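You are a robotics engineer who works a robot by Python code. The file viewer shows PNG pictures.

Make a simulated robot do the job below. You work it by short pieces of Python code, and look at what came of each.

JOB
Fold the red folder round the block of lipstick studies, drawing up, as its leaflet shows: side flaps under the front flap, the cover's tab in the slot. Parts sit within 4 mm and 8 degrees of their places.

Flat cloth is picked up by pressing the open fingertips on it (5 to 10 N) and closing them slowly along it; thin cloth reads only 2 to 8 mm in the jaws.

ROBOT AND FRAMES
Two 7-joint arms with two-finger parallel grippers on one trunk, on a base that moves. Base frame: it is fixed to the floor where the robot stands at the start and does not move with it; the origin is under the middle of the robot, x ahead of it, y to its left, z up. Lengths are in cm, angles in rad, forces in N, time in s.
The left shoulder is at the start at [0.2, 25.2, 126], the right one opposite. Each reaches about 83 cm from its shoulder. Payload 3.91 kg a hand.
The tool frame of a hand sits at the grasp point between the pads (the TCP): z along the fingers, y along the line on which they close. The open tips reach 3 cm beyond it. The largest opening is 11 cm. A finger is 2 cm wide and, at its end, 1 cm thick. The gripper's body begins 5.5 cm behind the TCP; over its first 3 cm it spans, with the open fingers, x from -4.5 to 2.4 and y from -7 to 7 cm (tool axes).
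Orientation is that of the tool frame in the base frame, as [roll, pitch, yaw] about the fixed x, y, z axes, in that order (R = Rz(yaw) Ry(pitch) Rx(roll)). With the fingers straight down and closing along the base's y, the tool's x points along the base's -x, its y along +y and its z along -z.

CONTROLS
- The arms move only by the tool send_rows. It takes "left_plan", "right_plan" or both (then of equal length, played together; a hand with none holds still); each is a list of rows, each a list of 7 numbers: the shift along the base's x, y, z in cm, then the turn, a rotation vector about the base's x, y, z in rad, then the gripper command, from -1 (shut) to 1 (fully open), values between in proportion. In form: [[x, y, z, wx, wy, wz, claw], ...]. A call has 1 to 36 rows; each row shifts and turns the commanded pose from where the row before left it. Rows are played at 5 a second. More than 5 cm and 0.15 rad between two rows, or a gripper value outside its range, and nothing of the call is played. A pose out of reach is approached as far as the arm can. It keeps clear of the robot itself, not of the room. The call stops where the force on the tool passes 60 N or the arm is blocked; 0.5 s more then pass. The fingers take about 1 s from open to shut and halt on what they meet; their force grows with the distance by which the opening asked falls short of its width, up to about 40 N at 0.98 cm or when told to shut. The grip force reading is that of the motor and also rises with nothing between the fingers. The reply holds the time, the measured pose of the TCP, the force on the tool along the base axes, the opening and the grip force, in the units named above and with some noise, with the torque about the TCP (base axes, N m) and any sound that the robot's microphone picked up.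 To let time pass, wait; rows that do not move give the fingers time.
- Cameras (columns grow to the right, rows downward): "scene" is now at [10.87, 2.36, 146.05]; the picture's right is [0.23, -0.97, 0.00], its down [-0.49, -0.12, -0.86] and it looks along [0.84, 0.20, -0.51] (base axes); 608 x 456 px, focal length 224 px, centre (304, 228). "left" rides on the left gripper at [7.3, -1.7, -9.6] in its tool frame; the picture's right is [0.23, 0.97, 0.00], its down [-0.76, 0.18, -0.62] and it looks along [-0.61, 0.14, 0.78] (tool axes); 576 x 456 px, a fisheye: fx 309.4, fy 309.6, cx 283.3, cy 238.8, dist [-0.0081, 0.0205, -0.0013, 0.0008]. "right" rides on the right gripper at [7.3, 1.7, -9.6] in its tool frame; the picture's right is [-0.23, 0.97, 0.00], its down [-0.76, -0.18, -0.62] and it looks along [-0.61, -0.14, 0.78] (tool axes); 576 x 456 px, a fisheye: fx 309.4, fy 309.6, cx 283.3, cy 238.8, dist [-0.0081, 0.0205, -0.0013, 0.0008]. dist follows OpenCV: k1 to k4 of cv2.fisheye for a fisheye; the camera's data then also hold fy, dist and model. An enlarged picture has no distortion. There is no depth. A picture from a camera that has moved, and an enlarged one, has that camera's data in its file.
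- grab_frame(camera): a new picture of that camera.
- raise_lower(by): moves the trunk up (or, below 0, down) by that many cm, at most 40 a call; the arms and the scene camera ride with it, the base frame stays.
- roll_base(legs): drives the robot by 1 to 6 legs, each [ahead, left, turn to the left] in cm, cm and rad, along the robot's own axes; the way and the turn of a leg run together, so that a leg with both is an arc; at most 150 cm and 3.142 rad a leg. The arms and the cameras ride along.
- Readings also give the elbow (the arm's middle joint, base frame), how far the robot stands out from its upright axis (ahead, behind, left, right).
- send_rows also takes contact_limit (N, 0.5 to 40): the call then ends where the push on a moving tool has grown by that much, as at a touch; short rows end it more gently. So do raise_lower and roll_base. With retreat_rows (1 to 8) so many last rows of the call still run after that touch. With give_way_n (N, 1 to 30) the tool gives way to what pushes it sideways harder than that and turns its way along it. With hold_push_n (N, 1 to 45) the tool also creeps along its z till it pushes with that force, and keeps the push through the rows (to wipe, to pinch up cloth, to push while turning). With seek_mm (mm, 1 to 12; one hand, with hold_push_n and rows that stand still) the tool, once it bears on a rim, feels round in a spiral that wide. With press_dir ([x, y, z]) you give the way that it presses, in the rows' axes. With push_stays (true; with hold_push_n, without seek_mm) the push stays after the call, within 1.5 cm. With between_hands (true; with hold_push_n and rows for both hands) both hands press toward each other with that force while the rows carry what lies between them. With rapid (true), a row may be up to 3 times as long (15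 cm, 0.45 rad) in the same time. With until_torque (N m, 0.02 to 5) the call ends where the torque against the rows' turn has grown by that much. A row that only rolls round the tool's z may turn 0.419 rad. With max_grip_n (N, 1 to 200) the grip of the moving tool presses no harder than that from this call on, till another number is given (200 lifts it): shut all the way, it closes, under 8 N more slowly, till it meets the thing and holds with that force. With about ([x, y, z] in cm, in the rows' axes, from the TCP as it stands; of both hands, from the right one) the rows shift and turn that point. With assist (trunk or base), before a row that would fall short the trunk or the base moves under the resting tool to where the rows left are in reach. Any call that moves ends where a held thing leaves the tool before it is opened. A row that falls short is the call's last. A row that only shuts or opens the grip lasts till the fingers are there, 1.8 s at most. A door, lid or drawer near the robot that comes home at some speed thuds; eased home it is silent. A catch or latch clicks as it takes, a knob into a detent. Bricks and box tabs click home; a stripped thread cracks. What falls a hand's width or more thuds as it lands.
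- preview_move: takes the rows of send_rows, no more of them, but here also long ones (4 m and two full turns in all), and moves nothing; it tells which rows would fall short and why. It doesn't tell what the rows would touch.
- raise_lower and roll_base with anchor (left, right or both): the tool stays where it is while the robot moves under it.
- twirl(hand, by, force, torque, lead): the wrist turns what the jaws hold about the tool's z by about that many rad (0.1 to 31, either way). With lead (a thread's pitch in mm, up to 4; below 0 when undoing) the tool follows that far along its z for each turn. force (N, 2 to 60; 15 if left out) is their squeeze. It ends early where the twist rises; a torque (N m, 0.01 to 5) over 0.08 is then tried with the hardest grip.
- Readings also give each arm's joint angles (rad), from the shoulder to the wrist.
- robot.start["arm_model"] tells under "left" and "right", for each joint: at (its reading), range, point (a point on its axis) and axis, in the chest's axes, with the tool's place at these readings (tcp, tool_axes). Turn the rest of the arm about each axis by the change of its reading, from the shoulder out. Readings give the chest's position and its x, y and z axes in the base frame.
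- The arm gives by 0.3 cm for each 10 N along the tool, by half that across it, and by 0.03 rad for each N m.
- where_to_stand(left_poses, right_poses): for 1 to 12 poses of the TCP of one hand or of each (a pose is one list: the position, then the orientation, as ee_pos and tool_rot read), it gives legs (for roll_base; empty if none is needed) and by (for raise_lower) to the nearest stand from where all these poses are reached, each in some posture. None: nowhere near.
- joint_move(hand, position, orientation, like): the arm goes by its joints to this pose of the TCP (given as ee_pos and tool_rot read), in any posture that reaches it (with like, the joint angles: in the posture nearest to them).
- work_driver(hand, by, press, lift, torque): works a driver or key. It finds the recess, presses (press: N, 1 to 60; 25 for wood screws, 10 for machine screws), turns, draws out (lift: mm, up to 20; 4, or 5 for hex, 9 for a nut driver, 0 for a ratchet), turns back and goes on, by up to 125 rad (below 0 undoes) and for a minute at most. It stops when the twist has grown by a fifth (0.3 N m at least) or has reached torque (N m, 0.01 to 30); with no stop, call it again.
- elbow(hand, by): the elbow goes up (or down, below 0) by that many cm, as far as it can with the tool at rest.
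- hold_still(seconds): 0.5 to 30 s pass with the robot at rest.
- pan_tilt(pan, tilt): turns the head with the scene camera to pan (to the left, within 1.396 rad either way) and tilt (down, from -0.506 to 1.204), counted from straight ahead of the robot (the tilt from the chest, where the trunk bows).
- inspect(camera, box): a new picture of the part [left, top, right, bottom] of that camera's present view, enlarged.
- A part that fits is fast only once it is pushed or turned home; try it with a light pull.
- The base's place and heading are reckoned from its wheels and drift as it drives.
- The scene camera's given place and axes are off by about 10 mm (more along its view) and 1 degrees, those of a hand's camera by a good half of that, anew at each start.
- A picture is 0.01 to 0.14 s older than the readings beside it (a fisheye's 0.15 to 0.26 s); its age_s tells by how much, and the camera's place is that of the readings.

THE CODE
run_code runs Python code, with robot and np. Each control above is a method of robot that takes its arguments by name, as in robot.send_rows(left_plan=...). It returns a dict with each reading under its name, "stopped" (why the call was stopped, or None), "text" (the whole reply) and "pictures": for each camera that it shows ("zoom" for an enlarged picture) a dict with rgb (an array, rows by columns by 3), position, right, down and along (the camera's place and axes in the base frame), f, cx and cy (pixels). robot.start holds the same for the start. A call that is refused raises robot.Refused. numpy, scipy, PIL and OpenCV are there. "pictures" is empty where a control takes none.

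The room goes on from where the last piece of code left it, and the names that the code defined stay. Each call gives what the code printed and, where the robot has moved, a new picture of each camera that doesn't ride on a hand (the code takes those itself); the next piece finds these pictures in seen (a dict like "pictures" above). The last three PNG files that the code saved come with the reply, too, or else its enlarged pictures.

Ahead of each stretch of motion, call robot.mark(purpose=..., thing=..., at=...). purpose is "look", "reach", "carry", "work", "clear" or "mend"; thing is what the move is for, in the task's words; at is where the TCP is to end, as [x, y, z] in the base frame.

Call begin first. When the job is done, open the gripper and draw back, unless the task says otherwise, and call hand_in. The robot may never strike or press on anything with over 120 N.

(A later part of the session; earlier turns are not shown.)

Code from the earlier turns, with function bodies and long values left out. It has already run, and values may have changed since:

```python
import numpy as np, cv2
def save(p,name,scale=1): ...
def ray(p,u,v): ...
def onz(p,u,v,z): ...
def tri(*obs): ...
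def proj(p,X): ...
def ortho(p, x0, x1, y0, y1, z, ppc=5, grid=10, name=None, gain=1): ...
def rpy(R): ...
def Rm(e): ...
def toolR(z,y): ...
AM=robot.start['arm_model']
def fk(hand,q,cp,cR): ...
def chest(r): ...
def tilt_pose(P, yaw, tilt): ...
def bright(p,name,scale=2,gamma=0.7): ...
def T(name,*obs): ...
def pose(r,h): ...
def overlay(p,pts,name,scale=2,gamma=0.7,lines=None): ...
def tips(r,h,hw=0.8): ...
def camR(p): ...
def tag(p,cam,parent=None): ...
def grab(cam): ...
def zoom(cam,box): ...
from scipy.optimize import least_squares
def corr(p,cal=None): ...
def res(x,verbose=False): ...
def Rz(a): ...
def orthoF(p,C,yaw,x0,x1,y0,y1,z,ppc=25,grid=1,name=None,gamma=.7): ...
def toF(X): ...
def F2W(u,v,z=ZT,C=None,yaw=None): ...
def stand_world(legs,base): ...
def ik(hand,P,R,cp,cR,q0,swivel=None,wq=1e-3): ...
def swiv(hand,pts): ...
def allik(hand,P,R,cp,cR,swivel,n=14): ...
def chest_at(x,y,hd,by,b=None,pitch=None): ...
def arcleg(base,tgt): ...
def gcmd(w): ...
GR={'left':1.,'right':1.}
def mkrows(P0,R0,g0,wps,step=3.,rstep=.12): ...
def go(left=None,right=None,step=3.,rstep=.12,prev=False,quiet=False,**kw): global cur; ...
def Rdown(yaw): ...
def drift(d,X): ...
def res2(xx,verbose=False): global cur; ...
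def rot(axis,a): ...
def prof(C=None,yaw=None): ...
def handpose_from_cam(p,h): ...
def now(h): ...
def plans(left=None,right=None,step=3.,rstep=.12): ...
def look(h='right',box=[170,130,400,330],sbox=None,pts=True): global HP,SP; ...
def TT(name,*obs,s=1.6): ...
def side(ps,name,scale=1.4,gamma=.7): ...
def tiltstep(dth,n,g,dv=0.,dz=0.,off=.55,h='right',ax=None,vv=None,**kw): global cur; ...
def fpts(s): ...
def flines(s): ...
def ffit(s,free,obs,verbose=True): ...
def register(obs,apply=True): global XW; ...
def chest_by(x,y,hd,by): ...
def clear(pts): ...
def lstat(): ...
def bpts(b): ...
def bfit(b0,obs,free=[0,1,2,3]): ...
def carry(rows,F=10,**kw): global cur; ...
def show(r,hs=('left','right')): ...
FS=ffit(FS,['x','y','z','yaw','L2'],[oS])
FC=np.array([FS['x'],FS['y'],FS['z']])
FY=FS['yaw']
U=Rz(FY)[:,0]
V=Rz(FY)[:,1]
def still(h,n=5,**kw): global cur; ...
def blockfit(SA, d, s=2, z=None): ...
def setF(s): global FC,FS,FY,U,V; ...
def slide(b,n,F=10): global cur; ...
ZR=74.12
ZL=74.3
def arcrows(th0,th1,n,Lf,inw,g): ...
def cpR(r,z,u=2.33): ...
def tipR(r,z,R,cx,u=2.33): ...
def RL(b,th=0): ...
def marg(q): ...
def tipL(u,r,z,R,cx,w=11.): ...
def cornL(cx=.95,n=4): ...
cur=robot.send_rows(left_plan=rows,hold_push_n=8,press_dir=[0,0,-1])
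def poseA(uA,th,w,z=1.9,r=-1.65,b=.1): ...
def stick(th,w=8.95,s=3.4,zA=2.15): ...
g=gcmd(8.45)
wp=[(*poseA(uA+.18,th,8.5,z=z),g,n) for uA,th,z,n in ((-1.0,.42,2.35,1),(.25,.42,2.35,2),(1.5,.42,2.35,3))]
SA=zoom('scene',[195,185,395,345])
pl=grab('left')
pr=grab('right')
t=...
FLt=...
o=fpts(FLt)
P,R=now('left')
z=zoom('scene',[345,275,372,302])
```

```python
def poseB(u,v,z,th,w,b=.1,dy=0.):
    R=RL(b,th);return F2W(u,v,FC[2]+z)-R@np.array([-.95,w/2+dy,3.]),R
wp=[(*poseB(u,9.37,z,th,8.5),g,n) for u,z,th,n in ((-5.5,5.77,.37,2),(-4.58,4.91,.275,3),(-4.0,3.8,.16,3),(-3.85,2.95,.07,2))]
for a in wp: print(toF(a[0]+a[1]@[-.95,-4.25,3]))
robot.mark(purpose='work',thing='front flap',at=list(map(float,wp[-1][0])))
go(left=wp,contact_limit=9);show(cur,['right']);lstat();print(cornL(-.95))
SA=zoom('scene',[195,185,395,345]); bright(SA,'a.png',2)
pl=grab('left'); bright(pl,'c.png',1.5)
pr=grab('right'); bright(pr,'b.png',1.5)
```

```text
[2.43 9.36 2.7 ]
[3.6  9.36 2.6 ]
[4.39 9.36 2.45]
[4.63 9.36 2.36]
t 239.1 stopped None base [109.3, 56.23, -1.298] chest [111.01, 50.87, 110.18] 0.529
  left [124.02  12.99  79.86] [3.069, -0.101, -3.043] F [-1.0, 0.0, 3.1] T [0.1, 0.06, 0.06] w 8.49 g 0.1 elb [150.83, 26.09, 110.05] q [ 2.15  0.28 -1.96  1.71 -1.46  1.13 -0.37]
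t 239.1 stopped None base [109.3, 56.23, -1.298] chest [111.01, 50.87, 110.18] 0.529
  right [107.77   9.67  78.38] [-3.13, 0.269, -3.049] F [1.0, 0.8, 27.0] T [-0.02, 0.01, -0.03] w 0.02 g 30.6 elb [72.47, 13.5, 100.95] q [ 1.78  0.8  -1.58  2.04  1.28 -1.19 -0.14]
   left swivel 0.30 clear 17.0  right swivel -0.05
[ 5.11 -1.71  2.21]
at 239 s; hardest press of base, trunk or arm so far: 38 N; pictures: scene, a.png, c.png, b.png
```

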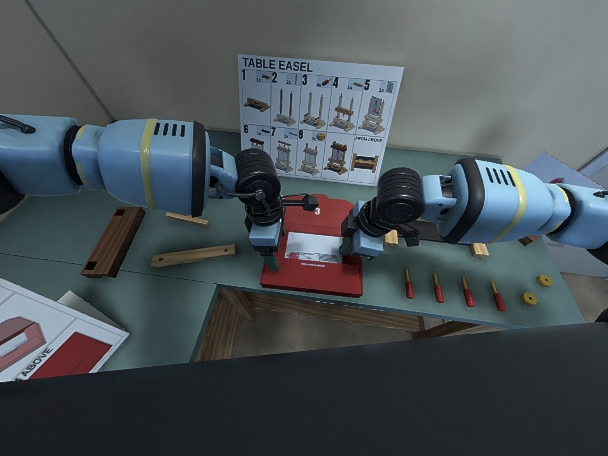

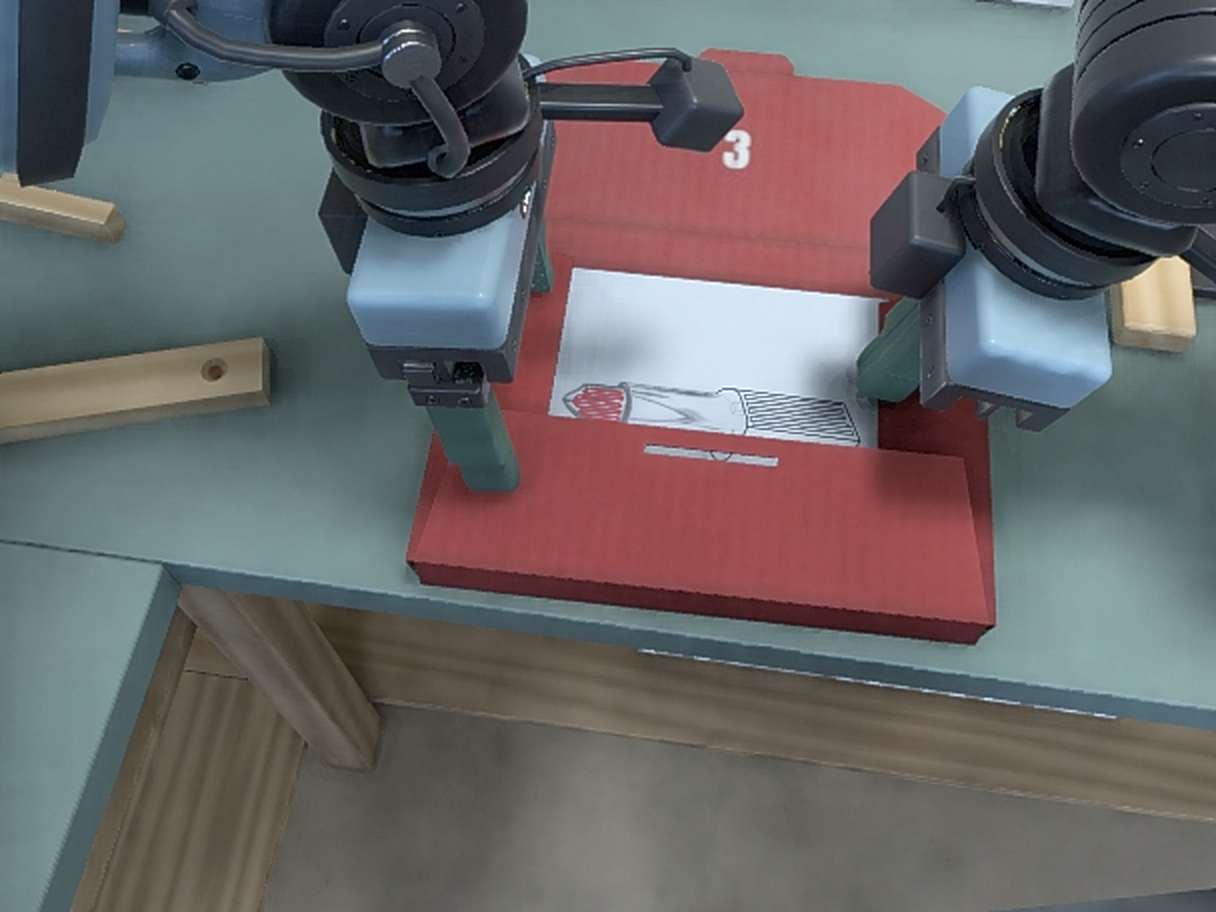

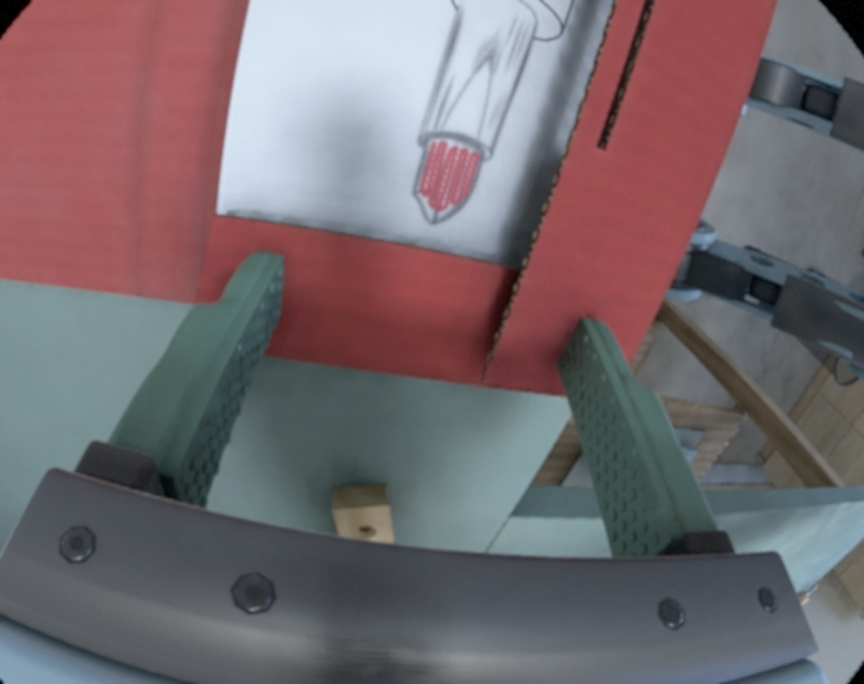

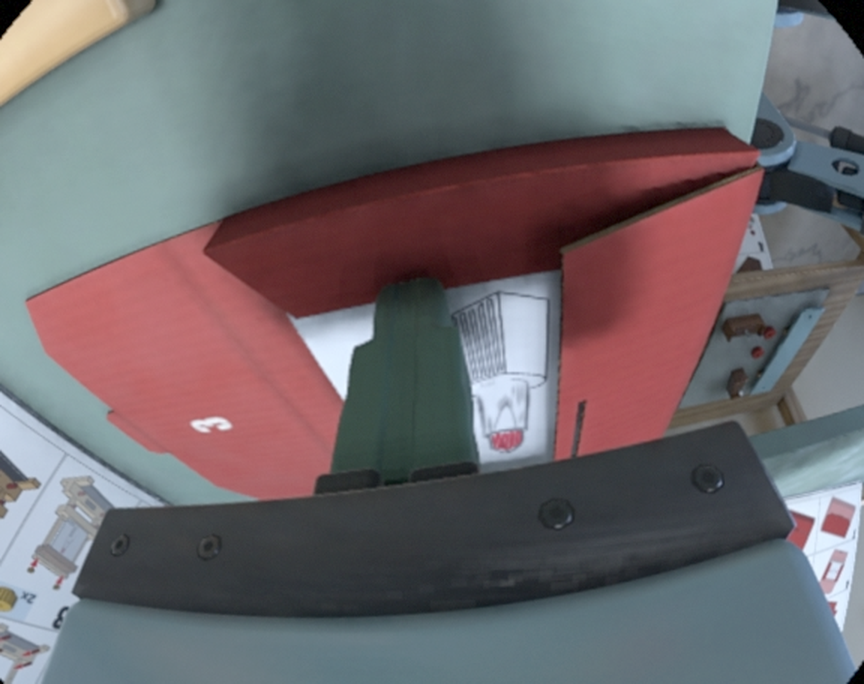

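```python
def inF(s,X): return Rz(s['yaw']).T@(X-np.array([s['x'],s['y'],s['z']]))
old=dict(FS);old.update(F1=0,F2=0)
old=ffit(old,['x','y','yaw'],[(SA,2,dict(FeL=(405,830),FeR=(968,886),FhL=(412,648),FhR=(987,701),CsL=(521,84),CeL=(586,59),CeR=(896,84),nLf=(420,590),nLc=(488,264)))])
c=corr(SA)
feat0={k:inF(old,onz(c,*(np.array(uv)/2),FS['z']+.68)) for k,uv in dict(tip=(565,407),htop=(851,404),hright=(865,441),cl=(504,266),fl=(448,571)).items()}
print(feat0)
t['F1']=1.57;t['F2']=1.57;t['R1']=1.27;t['R2']=2.1
t=ffit(t,['x','y','yaw','F1','F2'],[(SA,2,dict(FeR=(963,458),nRf=(976,643),nLf=(421,583),FhR=(988,626),FhL=(415,564),slotL=(645,449),slotR=(777,462),CeR=(899,86),TrR=(794,75)))])
for k,uv in dict(tip=(563,402),htop=(846,402),cl=(573,268)).items(): print(k,inF(t,onz(c,*(np.array(uv)/2),FS['z']+.68)))
z=zoom('scene',[280,225,350,280]);bright(z,'b.png',1.5)
z3=zoom('scene',[270,30,430,215]);bright(z3,'c.png',1.5)
```

```text
{'x': 115.31, 'y': 12.91, 'yaw': -84.9} res [ 4. -3. -4. -3.  1. -1. -1.  1.  0.  5. -2.  5.  1.  5.  3. -2. -2.  1.]
{'tip': array([0.46, 6.47, 0.68]), 'htop': array([ 1.8 , -5.76,  0.68]), 'hright': array([ 0.12, -6.36,  0.68]), 'cl': array([ 7.29, 10.17,  0.68]), 'fl': array([-7.12, 10.15,  0.68])}
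{'x': 115.43, 'y': 12.78, 'yaw': -85.7, 'F1': 87.3, 'F2': 81.6} res [ 1. -2.  2. -2. -2. -3.  3. -1. -4. -1.  1.  1. -1.  2.  1.  3. -2.  4.]
tip [0.46 6.48 0.68]
htop [ 1.82 -5.63  0.68]
cl [7.26 7.01 0.68]
at 239 s; hardest press of base, trunk or arm so far: 38 N; pictures: b.png, c.png
```

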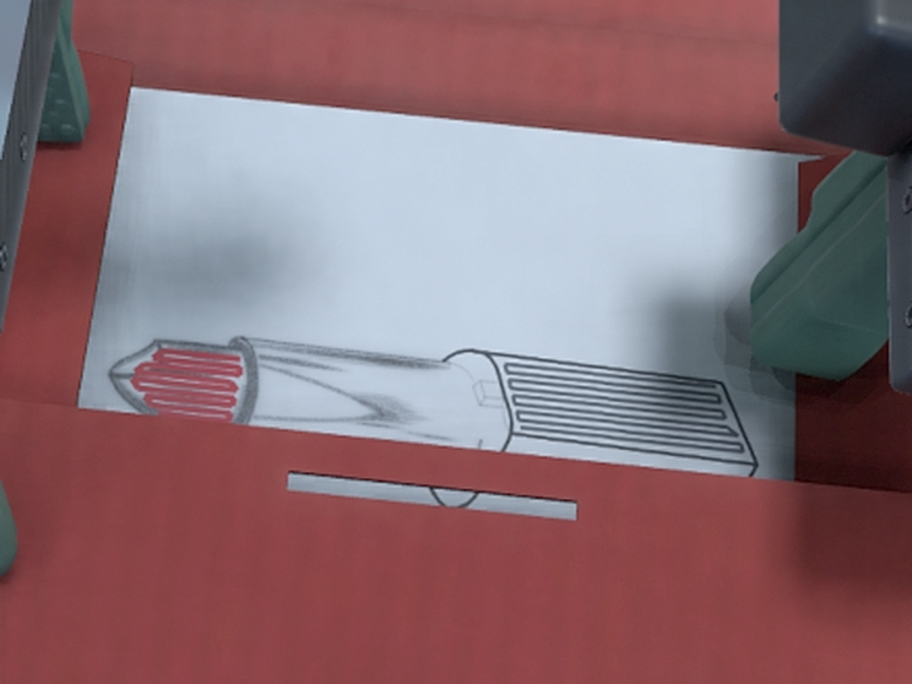

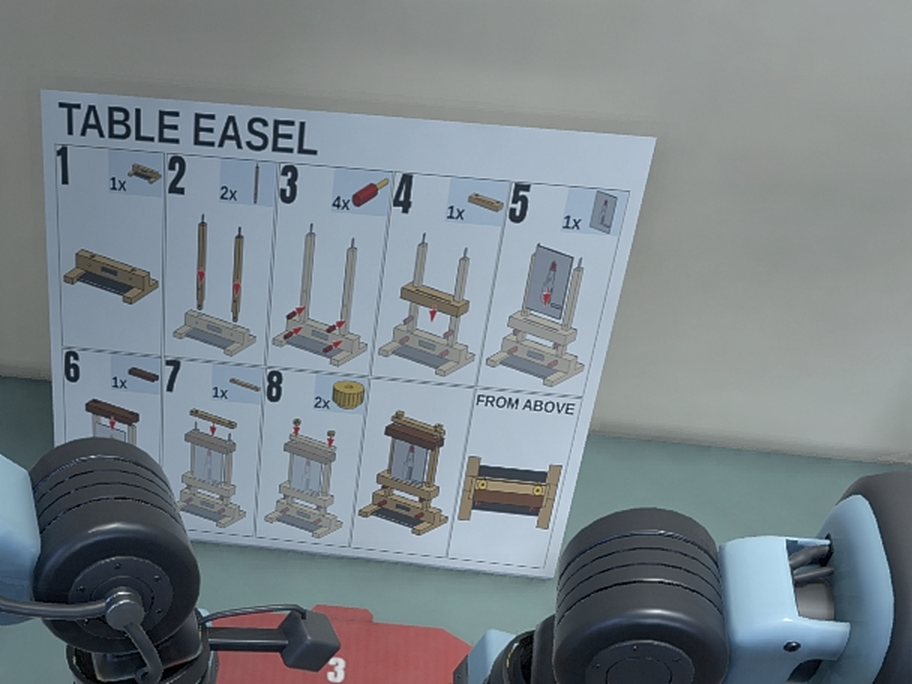

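```python
setF(t)
ps=grab('scene');c=corr(ps)
BL=onz(c,242,171,73.8);BR=onz(c,376,186,73.8);print(BL,BR,toF(BL),toF(BR))
e=(BR-BL)/np.linalg.norm(BR-BL);nb=np.cross([0,0,1.],e)
if nb[1]>0: nb=-nb
def f(x):
    up=nb*np.sin(x[0])+np.array([0,0,1.])*np.cos(x[0])
    return np.r_[proj(c,BL+x[1]*up)-[237,54],proj(c,BR+x[1]*up)-[404,66]]
so=least_squares(f,[.4,35]);print(np.degrees(so.x[0]),so.x[1],so.fun)
o=fpts(FS);print({k:np.round(toF(o[k]),2) for k in ('TtL','TtR','TrL','CeR','ChR')}, o['TtR'])
cp,cR=chest(cur);qr=np.array(cur['right_joint angles']);limr=np.array(AM['right']['range'])
RH=Rdown(FY+np.pi/2)
def RR(b=0,th=0): return rot(V,th)@rot(U,b)@RH
for nm,u,v,z,b,th in [('tab',19,0,3,0,0),('tab2',17,0,3.5,0,-.2),('edge',18.5,-5,3,0,0),('up45',15,-5,12,0,.2),('up90',6,-5,14,0.1,0),('dn',-2,-5,5.5,.26,0),('dn2',-2,-5,5.5,.26,.3)]:
    q,e_,pts=ik('right',F2W(u,v,ZR+z),RR(b,th),cp,cR,qr);print(nm,'e%.2f'%e_,np.round(q,2),np.round(pts[3]),np.round(pts[5]),'m %.2f'%np.min(np.minimum(q-limr[:,0],limr[:,1]-q)))
```

```text
[142.85 -14.28  73.8 ] [100.26 -15.99  73.8 ] [29.06 25.3  -0.11] [ 27.54 -17.3   -0.11]
29.758438502570552 30.46330525497756 [ 0.12 -0.57  0.07  0.57]
{'TtL': array([21.76,  2.05,  0.  ]), 'TtR': array([21.76, -2.05,  0.  ]), 'TrL': array([20.4 ,  2.52,  0.  ]), 'CeR': array([20.4, -8.1,  0. ]), 'ChR': array([ 10.3 , -11.07,   0.  ])} [115.03  -9.07  73.91]
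tab e0.00 [ 1.87  0.23 -1.58  1.05  1.41 -1.41 -0.55] [ 91.  10. 102.] [117.  -6.  96.] m 0.60
tab2 e0.00 [ 1.89  0.33 -1.65  1.36  1.21 -1.33 -0.28] [ 88.  10. 102.] [116.  -0.  96.] m 0.68
edge e0.00 [ 1.87  0.39 -1.59  1.22  1.41 -1.4  -0.53] [ 86.  10. 102.] [112.  -6.  96.] m 0.61
up45 e0.00 [ 1.97  0.42 -1.49  1.28  1.63 -1.66 -0.5 ] [ 85.   9. 105.] [112.  -6. 105.] m 0.35
up90 e0.00 [ 2.    0.62 -1.52  1.89  1.51 -1.49 -0.11] [ 78.  10. 107.] [109.   6. 107.] m 0.51
dn e0.00 [ 1.78  0.73 -1.59  2.16  1.23 -1.25  0.06] [ 75.  13. 101.] [105.  14.  98.] m 0.36
dn2 e0.00 [ 1.76  0.71 -1.53  1.97  1.59 -1.28 -0.13] [ 75.  13. 100.] [106.   9.  97.] m 0.54
at 239 s; hardest press of base, trunk or arm so far: 38 N; pictures: none, as the robot has not moved
```

```python
def poseB(u,v,z,th,w,b=.1):
    R=RL(b,th);return F2W(u-.15,v,ZL+z)-R@np.array([-.95,w/2,3.]),R
P0,R0=now('right');print(toF(P0));Pl,Rl=now('left');print(toF(Pl+Rl@[-.95,4.25,3]),(Pl+Rl@[-.95,4.25,3])[2]-ZL)
Rt=RR(0,.024)
wr=[(P0+[0,0,.8]+V*.25,R0,-1,2),(P0+[0,0,2.0]+V*.45,R0,-1,1),(F2W(4.5,-7.3,ZR+8.0),RR(.2),-1,1),(F2W(12,-5.5,ZR+8.5),RR(.08),gcmd(4),3),(F2W(17.6,-.8,ZR+6.5),Rt,gcmd(6.8),3),(F2W(18.6,0,ZR+4.6),Rt,gcmd(6.8),2)]
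wl=[(*poseB(-3.8,9.3,2.6,.07,8.5),gcmd(8.45),3),(*poseB(-3.9,9.1,2.65,-.08,8.5,.12),gcmd(8.45),2),(*poseB(-4.1,7.7,2.8,-.35,0,.2),-1,7)]
go(left=wl,right=wr,prev=True)
robot.mark(purpose='reach',thing="cover's tab",at=list(map(float,wr[-1][0])))
go(left=wl,right=wr);lstat()
SA=zoom('scene',[195,185,395,345]); bright(SA,'a.png',2)
pl=grab('left'); bright(pl,'c.png',1.5)
pr=grab('right'); bright(pr,'b.png',2)
```

```text
[ 2.37 -7.92  4.46]
[-4.03  9.19  3.18] 2.789313580963963
every row is in reach
t 242.5 stopped None base [109.3, 56.23, -1.298] chest [110.93, 50.75, 110.23] 0.529
  left [122.46  18.25  79.78] [-2.777, -0.187, -3.128] F [1.1, -1.8, 5.0] T [-0.1, -0.03, -0.01] w 0.0 g 30.9 elb [153.81, 27.85, 109.61] q [ 2.16  0.38 -2.05  2.2  -2.24  1.04  0.26]
  right [116.71  -5.77  77.49] [3.11, -0.009, -3.067] F [-0.2, -0.4, 0.2] T [0.01, 0.0, 0.02] w 6.79 g 0.0 elb [91.49, 9.84, 101.94] q [ 1.88  0.23 -1.59  1.04  1.44 -1.43 -0.55]
   left swivel 0.29 clear 14.5  right swivel -0.05
at 243 s; hardest press of base, trunk or arm so far: 38 N; pictures: scene, a.png, c.png, b.png
```

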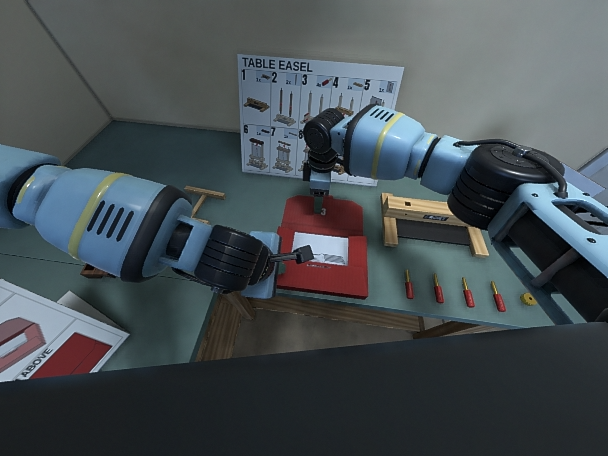

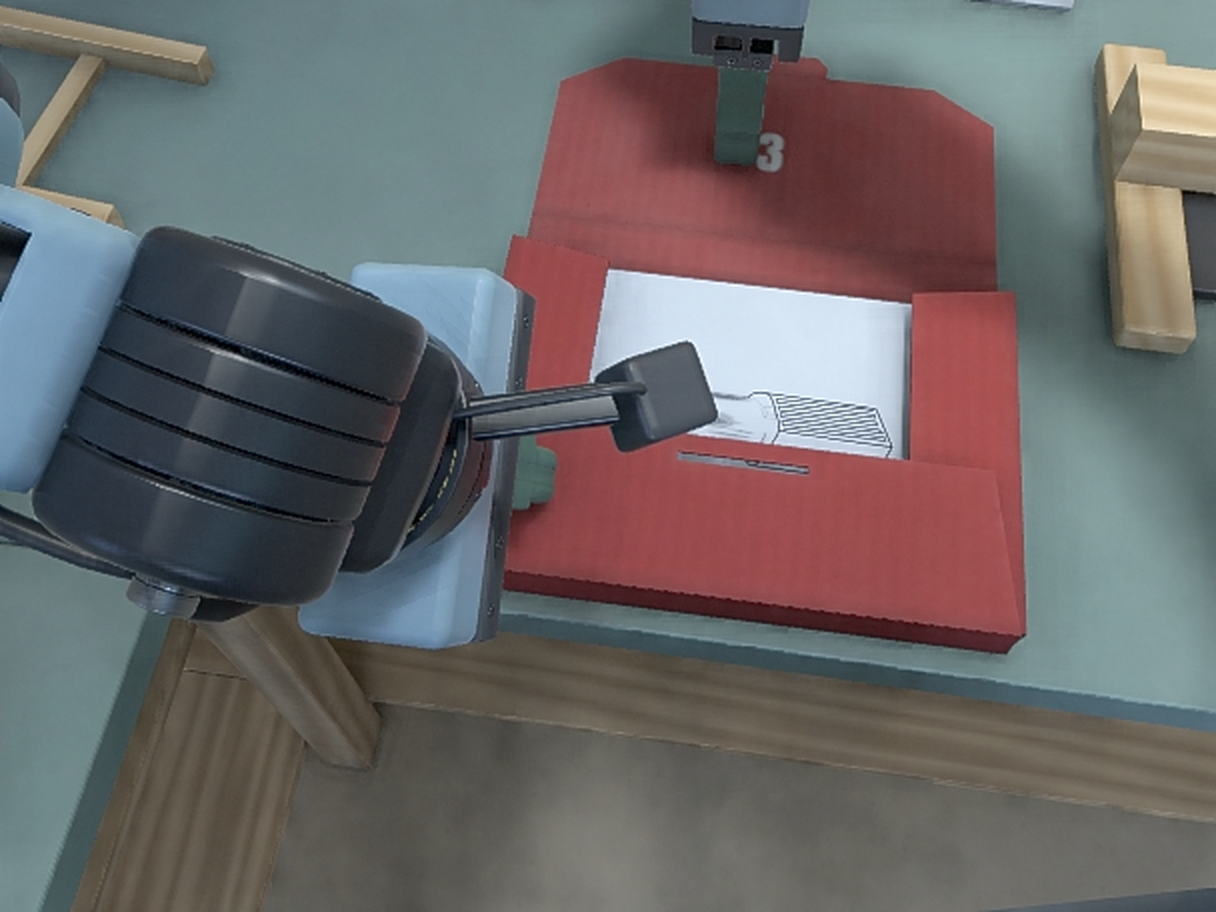

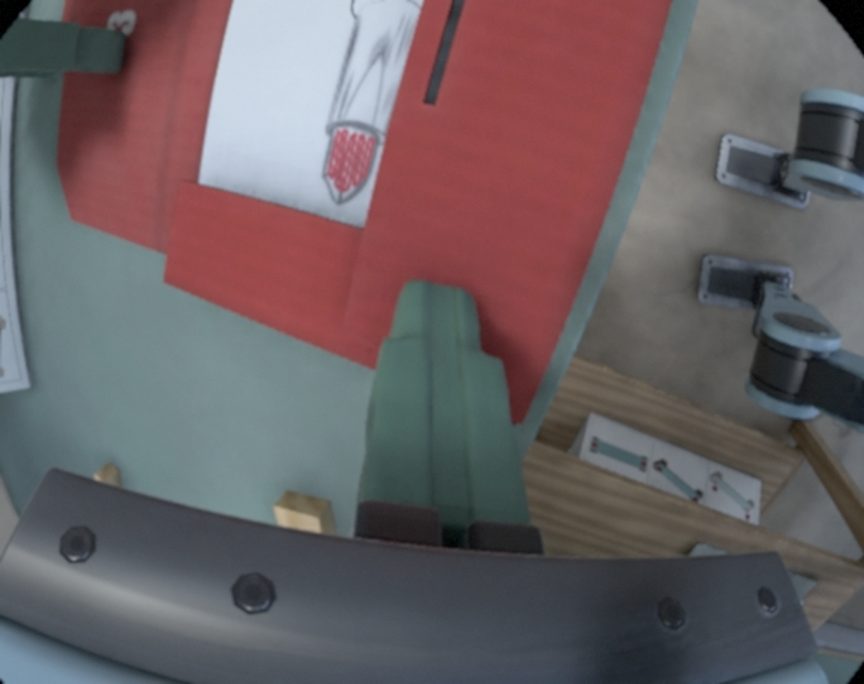

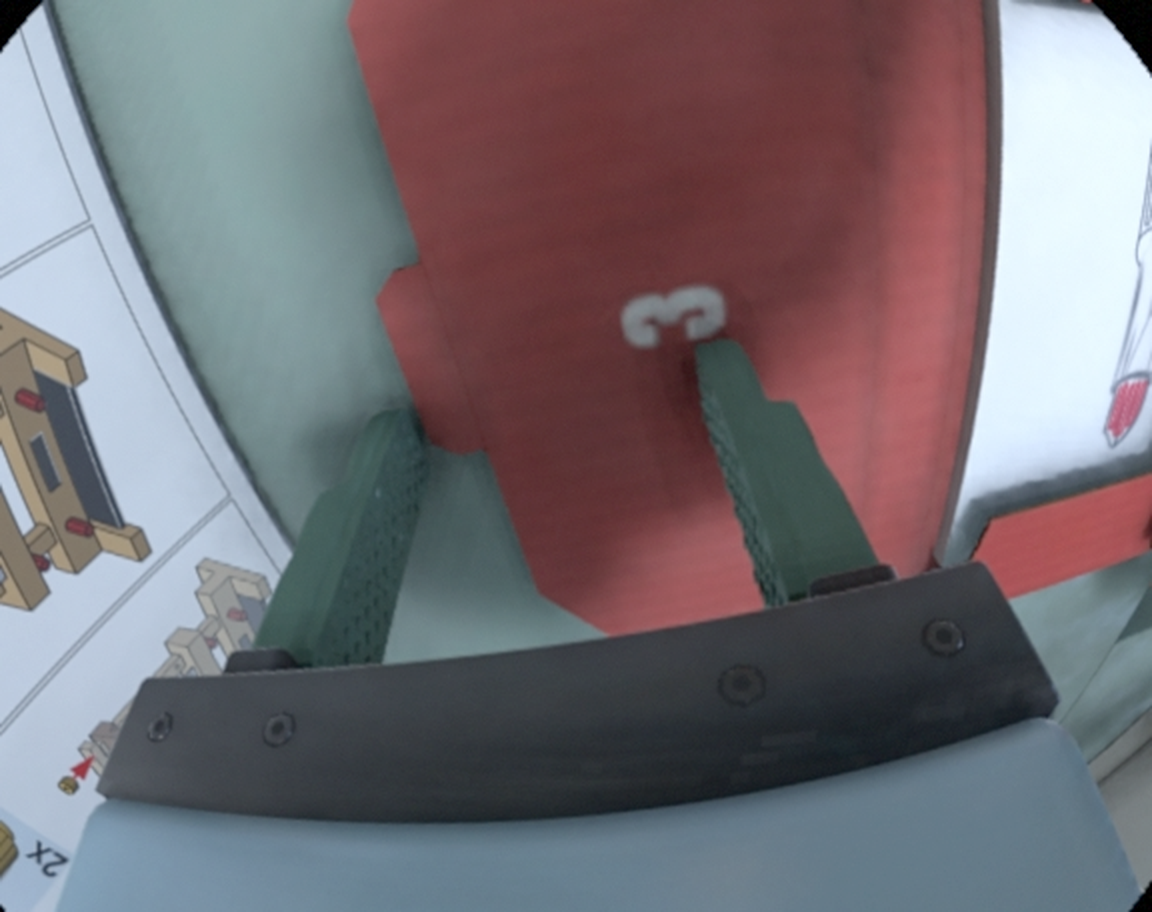

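```python
t=dict(FS);t.update(R1=1.5,R2=1.6,L1=1.55,L2=1.55)
d=dict(FeR=(996,470),nRf=(1007,652),FhR=(1020,636),Rhf=(1026,633),Rhc=(1015,293),Rec=(913,294),Lhc=(513,236),Lec=(608,260),slotL=(678,456),slotR=(809,470),CeR=(934,91),CsR=(994,128),CsL=(561,81),CeL=(625,59),TrR=(827,79))
t=ffit(t,['x','y','yaw','F1','F2','R1','R2','L1','L2'],[(SA,2,d)])
c=corr(SA)
for k,uv in dict(htop=(877,407),hright=(892,444),cl=(609,269),cr=(911,303)).items(): print(k,inF(t,onz(c,*(np.array(uv)/2),FS['z']+.68)))
setF(t)
z=zoom('scene',[345,225,385,305]);bright(z,'b.png',2)
z2=zoom('scene',[262,218,302,250]);bright(z2,'c.png',1.5)
z3=zoom('right',[420,170,576,330]);bright(z3,'a.png',1.5)
```

```text
{'x': 114.1, 'y': 12.52, 'yaw': -87.0, 'F1': 84.1, 'F2': 87.6, 'R1': 84.5, 'R2': 95.1, 'L1': 84.6, 'L2': 96.5} res [-1. -2.  1. -4.  2.  1. -0. -0. -0. -2.  1.  0.  0. -3.  0.  0. -1. -1. -1.  1.  2.  3.  1.  2. -1.  2. -2.  1.  0.  3.]
htop [ 1.78 -5.59  0.68]
hright [ 0.13 -6.28  0.68]
cl [7.15 6.86 0.68]
cr [ 7.22 -6.95  0.68]
at 243 s; hardest press of base, trunk or arm so far: 38 N; pictures: b.png, c.png, a.png
```

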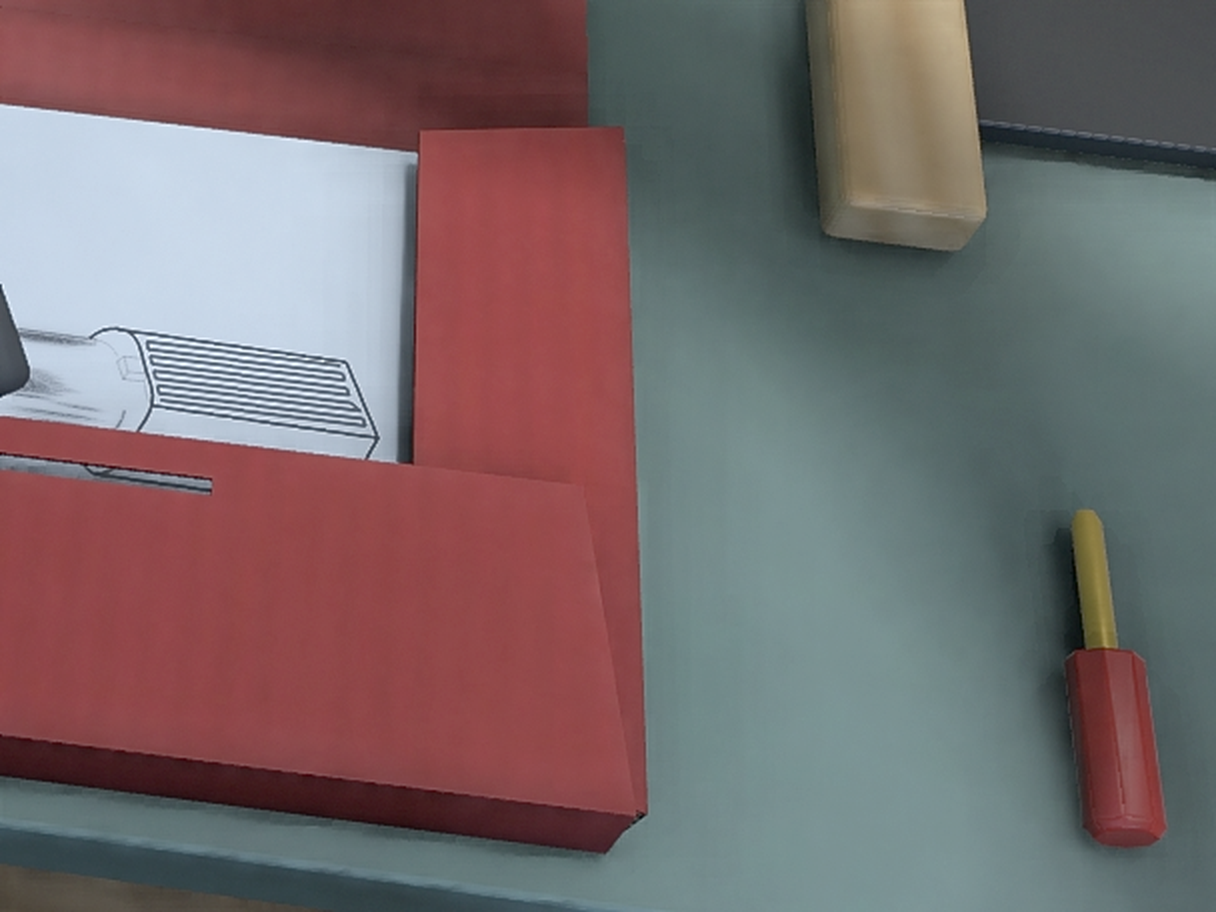

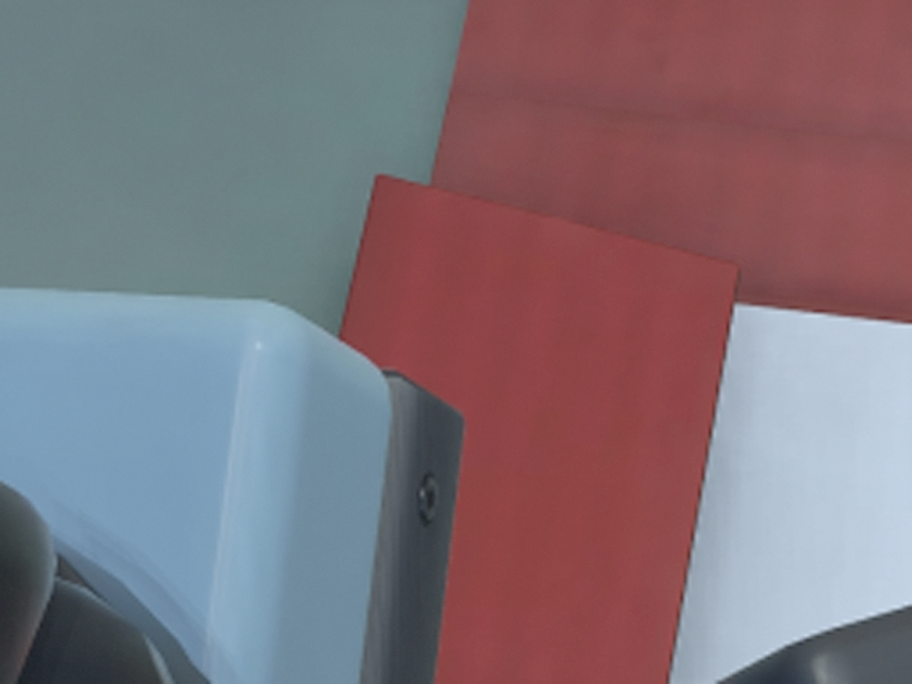

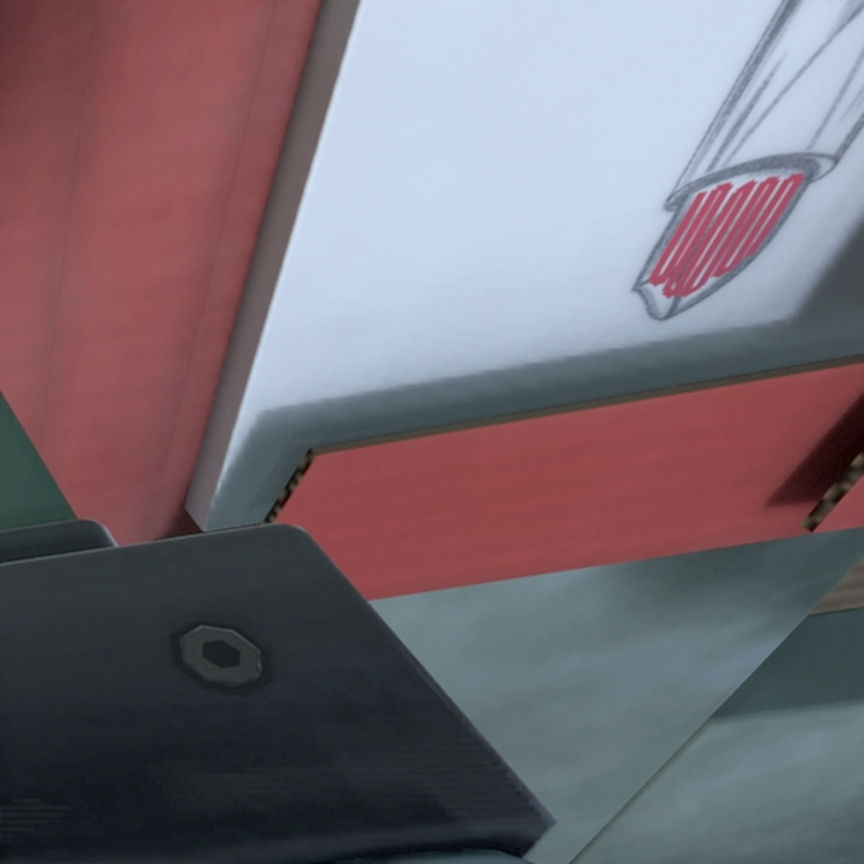

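```python
FR=dict(FS)
FR=ffit(FR,['x','y','z','yaw'],[(pr,2,dict(TtR=(377,298),TrR=(420,262),TrL=(486,450),CeR=(349,22),CeL=(540,592),TtL=(429,441)))])
print(toF(np.array([FR['x'],FR['y'],FR['z']])))
P,R=now('right');o=fpts(FR)
print({k:np.round(R.T@(o[k]-P),2) for k in ('TtL','TtR','TrL','TrR')},toF(P),P[2]-ZR)
z=zoom('right',[150,110,290,250]);bright(z,'a.png',1.5)
```

```text
{'x': 114.21, 'y': 12.72, 'z': 73.79, 'yaw': -87.0} res [-3.  0.  3.  1. -0. -3. -1. -1. -2. -0.  2.  2.]
[-0.2   0.12 -0.11]
{'TtL': array([-0.54, -3.39,  3.63]), 'TtR': array([ 3.56, -3.31,  3.66]), 'TrL': array([-1.04, -2.04,  3.67]), 'TrR': array([ 4.  , -1.94,  3.71])} [18.29  1.61  3.62] 3.410230850299996
at 243 s; hardest press of base, trunk or arm so far: 38 N; pictures: a.png
```

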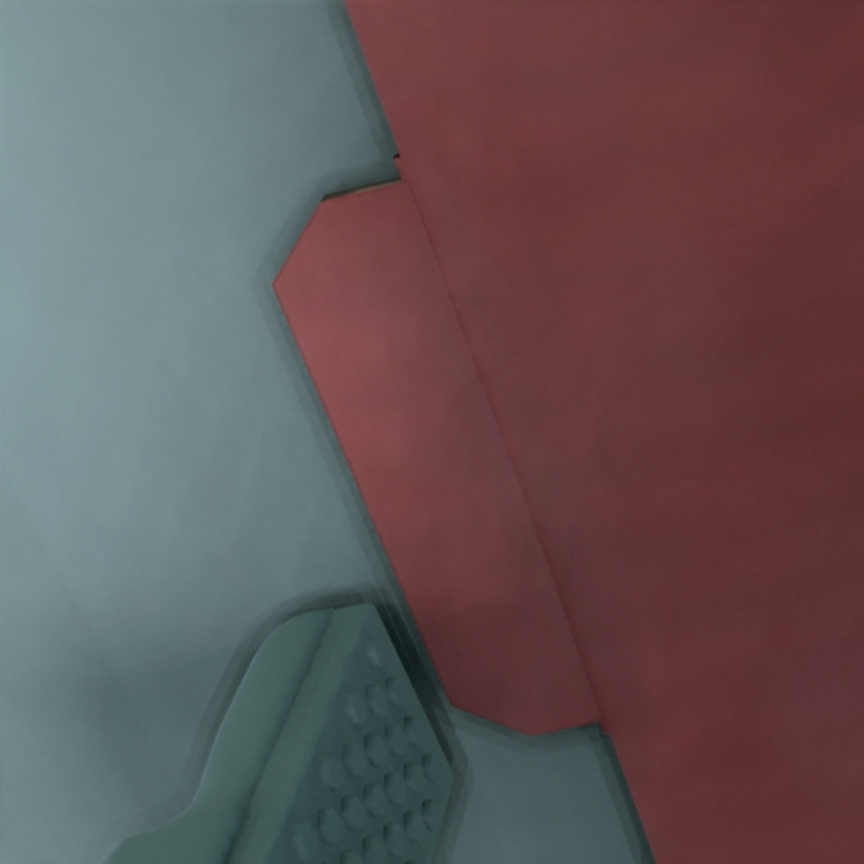

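```python
RH=Rdown(FY+np.pi/2)
Pt=F2W(18.75,.1,ZR+3.35)
robot.mark(purpose='reach',thing="cover's tab",at=list(map(float,F2W(18.75,.1,ZR+2.9))))
go(right=[(Pt,RR(0,.024),gcmd(6.8),3)])
z0=[[0,0,0,0,0,0,GR['right']]]*5;zl=[[0,0,0,0,0,0,-1]]*5
cur=robot.send_rows(right_plan=z0,left_plan=zl,hold_push_n=11,press_dir=[0,0,-1],push_stays=True);show(cur)
pr=grab('right')
z=zoom('right',[150,110,290,270]);bright(z,'a.png',1.5)
SA=zoom('scene',[205,175,405,335]); bright(SA,'b.png',2)
```

```text
t 243.4 stopped None base [109.3, 56.23, -1.298] chest [110.92, 50.75, 110.23] 0.529
  right [115.39  -6.42  77.38] [3.109, -0.004, -3.088] F [-0.6, -0.5, -0.4] T [-0.01, 0.02, 0.03] w 6.79 g 0.0 elb [90.04, 9.88, 101.91] q [ 1.87  0.26 -1.58  1.06  1.44 -1.43 -0.55]
t 244.8 stopped None base [109.3, 56.23, -1.298] chest [111.04, 50.93, 110.27] 0.528
  left [122.47  18.43  79.32] [-2.777, -0.185, -3.129] F [1.3, -0.3, 8.9] T [-0.03, -0.1, 0.02] w 0.0 g 31.0 elb [153.76, 27.72, 109.55] q [ 2.15  0.38 -2.05  2.2  -2.25  1.04  0.26]
  right [115.27  -6.48  77.02] [3.119, -0.003, -3.09] F [-2.5, 0.2, 11.5] T [0.05, -0.02, -0.01] w 6.8 g 0.1 elb [90.31, 10.06, 101.5] q [ 1.87  0.26 -1.58  1.06  1.43 -1.42 -0.55]
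at 245 s; hardest press of base, trunk or arm so far: 38 N; pictures: scene, a.png, b.png
```

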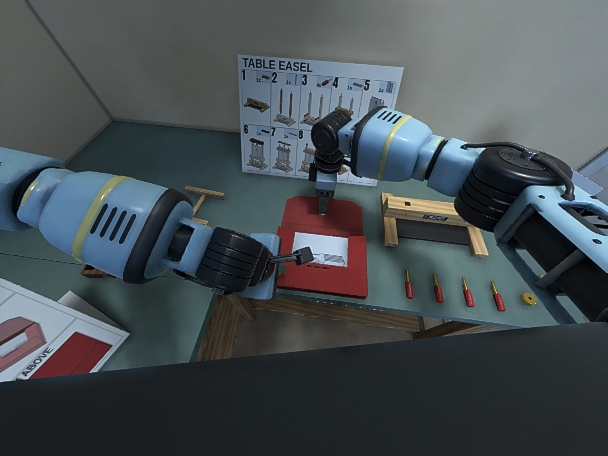

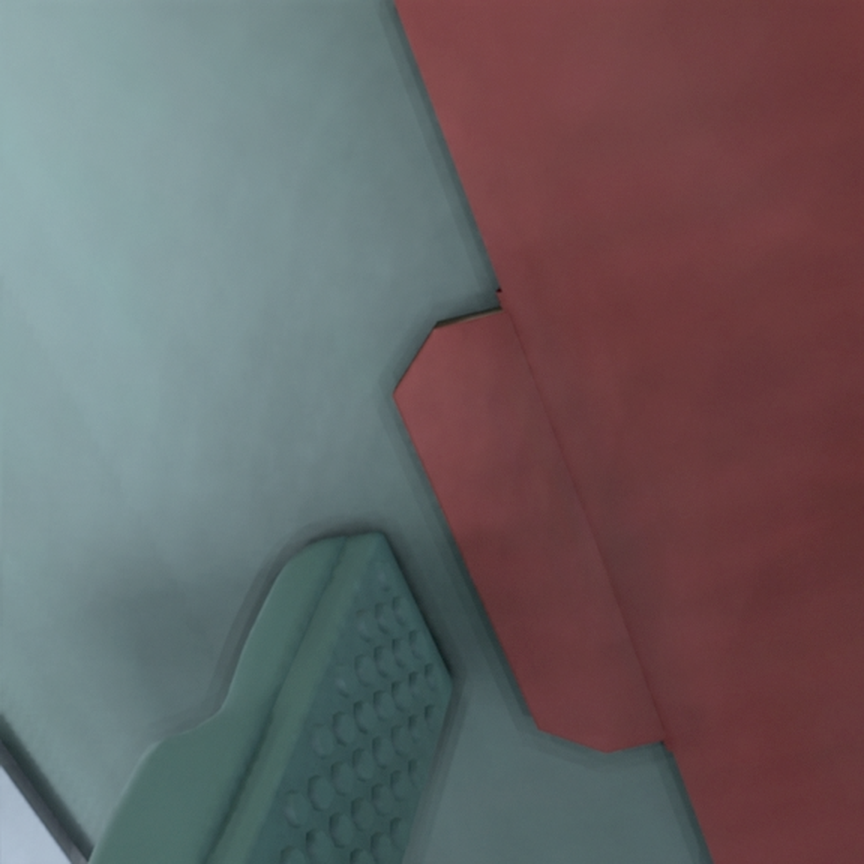

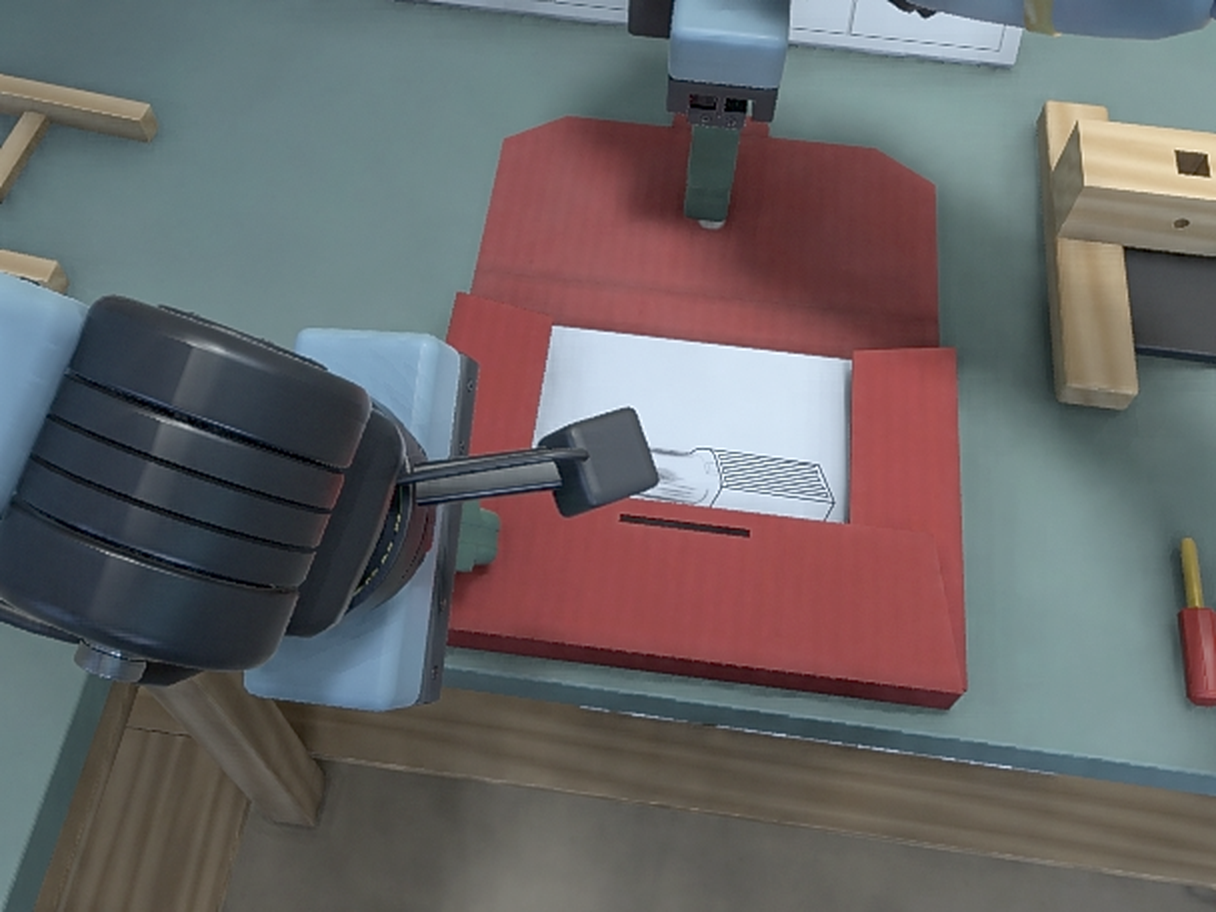

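```python
robot.mark(purpose='work',thing="cover's tab",at=list(map(float,F2W(16.9,.1,ZR+3.2))))
g=gcmd(5.2)
rows=[list(-U*.09)+[0,0,0,g]]*3+[[0,0,0,0,0,0,g]]*2
cur=robot.send_rows(right_plan=rows,hold_push_n=11,press_dir=[0,0,-1],push_stays=True,max_grip_n=9);GR['right']=g;show(cur,['right'])
z=zoom('right',[150,110,290,270]);bright(z,'a.png',1.2)
```

```text
t 247.1 stopped None base [109.3, 56.23, -1.298] chest [111.06, 50.88, 110.26] 0.528
  right [115.32  -6.52  77.02] [3.12, 0.003, -3.09] F [0.0, -6.8, 11.7] T [0.1, 0.05, 0.01] w 5.34 g 6.7 elb [90.0, 10.02, 101.56] q [ 1.87  0.27 -1.57  1.06  1.43 -1.42 -0.55]
at 247 s; hardest press of base, trunk or arm so far: 38 N; pictures: scene, a.png
```

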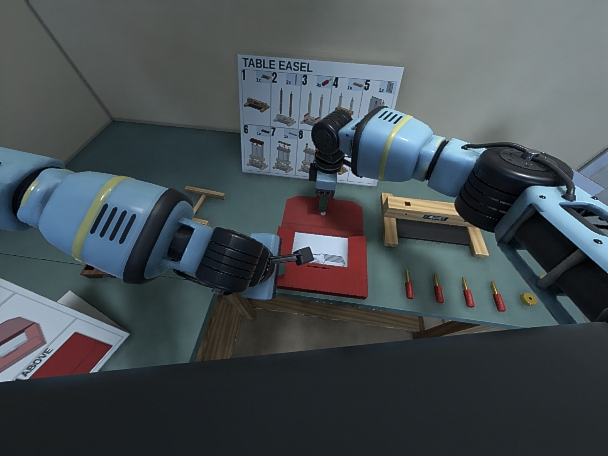

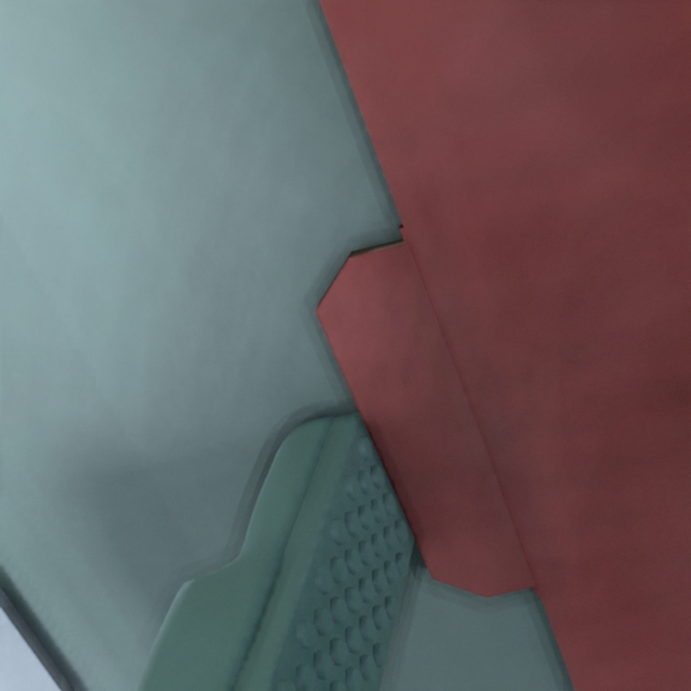

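```python
g=gcmd(4.4)
P,R=now('right');ab=R@np.array([0,5.4/2+.55,3.])
rows=[[0,0,0]+list(V*a)+[g] for a in (-.018,-.018,-.022,-.03)]+[list(-U*.06)+list(V*a)+[g] for a in (-.04,-.04,-.04)]
cur=robot.send_rows(right_plan=rows,about=list(ab),hold_push_n=11,press_dir=[0,0,-1],push_stays=True,max_grip_n=9);GR['right']=g;show(cur)
z=zoom('right',[150,110,310,290]);bright(z,'a.png',1.5)
SA=zoom('scene',[205,175,405,335]); bright(SA,'b.png',2)
```

```text
t 248.9 stopped None base [109.3, 56.23, -1.298] chest [111.04, 50.91, 110.26] 0.528
  left [122.46  18.44  79.31] [-2.777, -0.184, -3.129] F [2.0, -0.6, 10.2] T [-0.01, -0.07, 0.03] w 0.0 g 30.9 elb [153.76, 27.72, 109.55] q [ 2.15  0.38 -2.05  2.2  -2.25  1.04  0.26]
  right [115.33  -5.25  77.55] [-2.961, -0.002, -3.092] F [-2.0, -0.9, 12.1] T [0.21, 0.04, 0.1] w 4.47 g 0.1 elb [87.54, 9.62, 102.16] q [ 1.88  0.35 -1.63  1.33  1.23 -1.34 -0.31]
at 249 s; hardest press of base, trunk or arm so far: 38 N; pictures: scene, a.png, b.png
```

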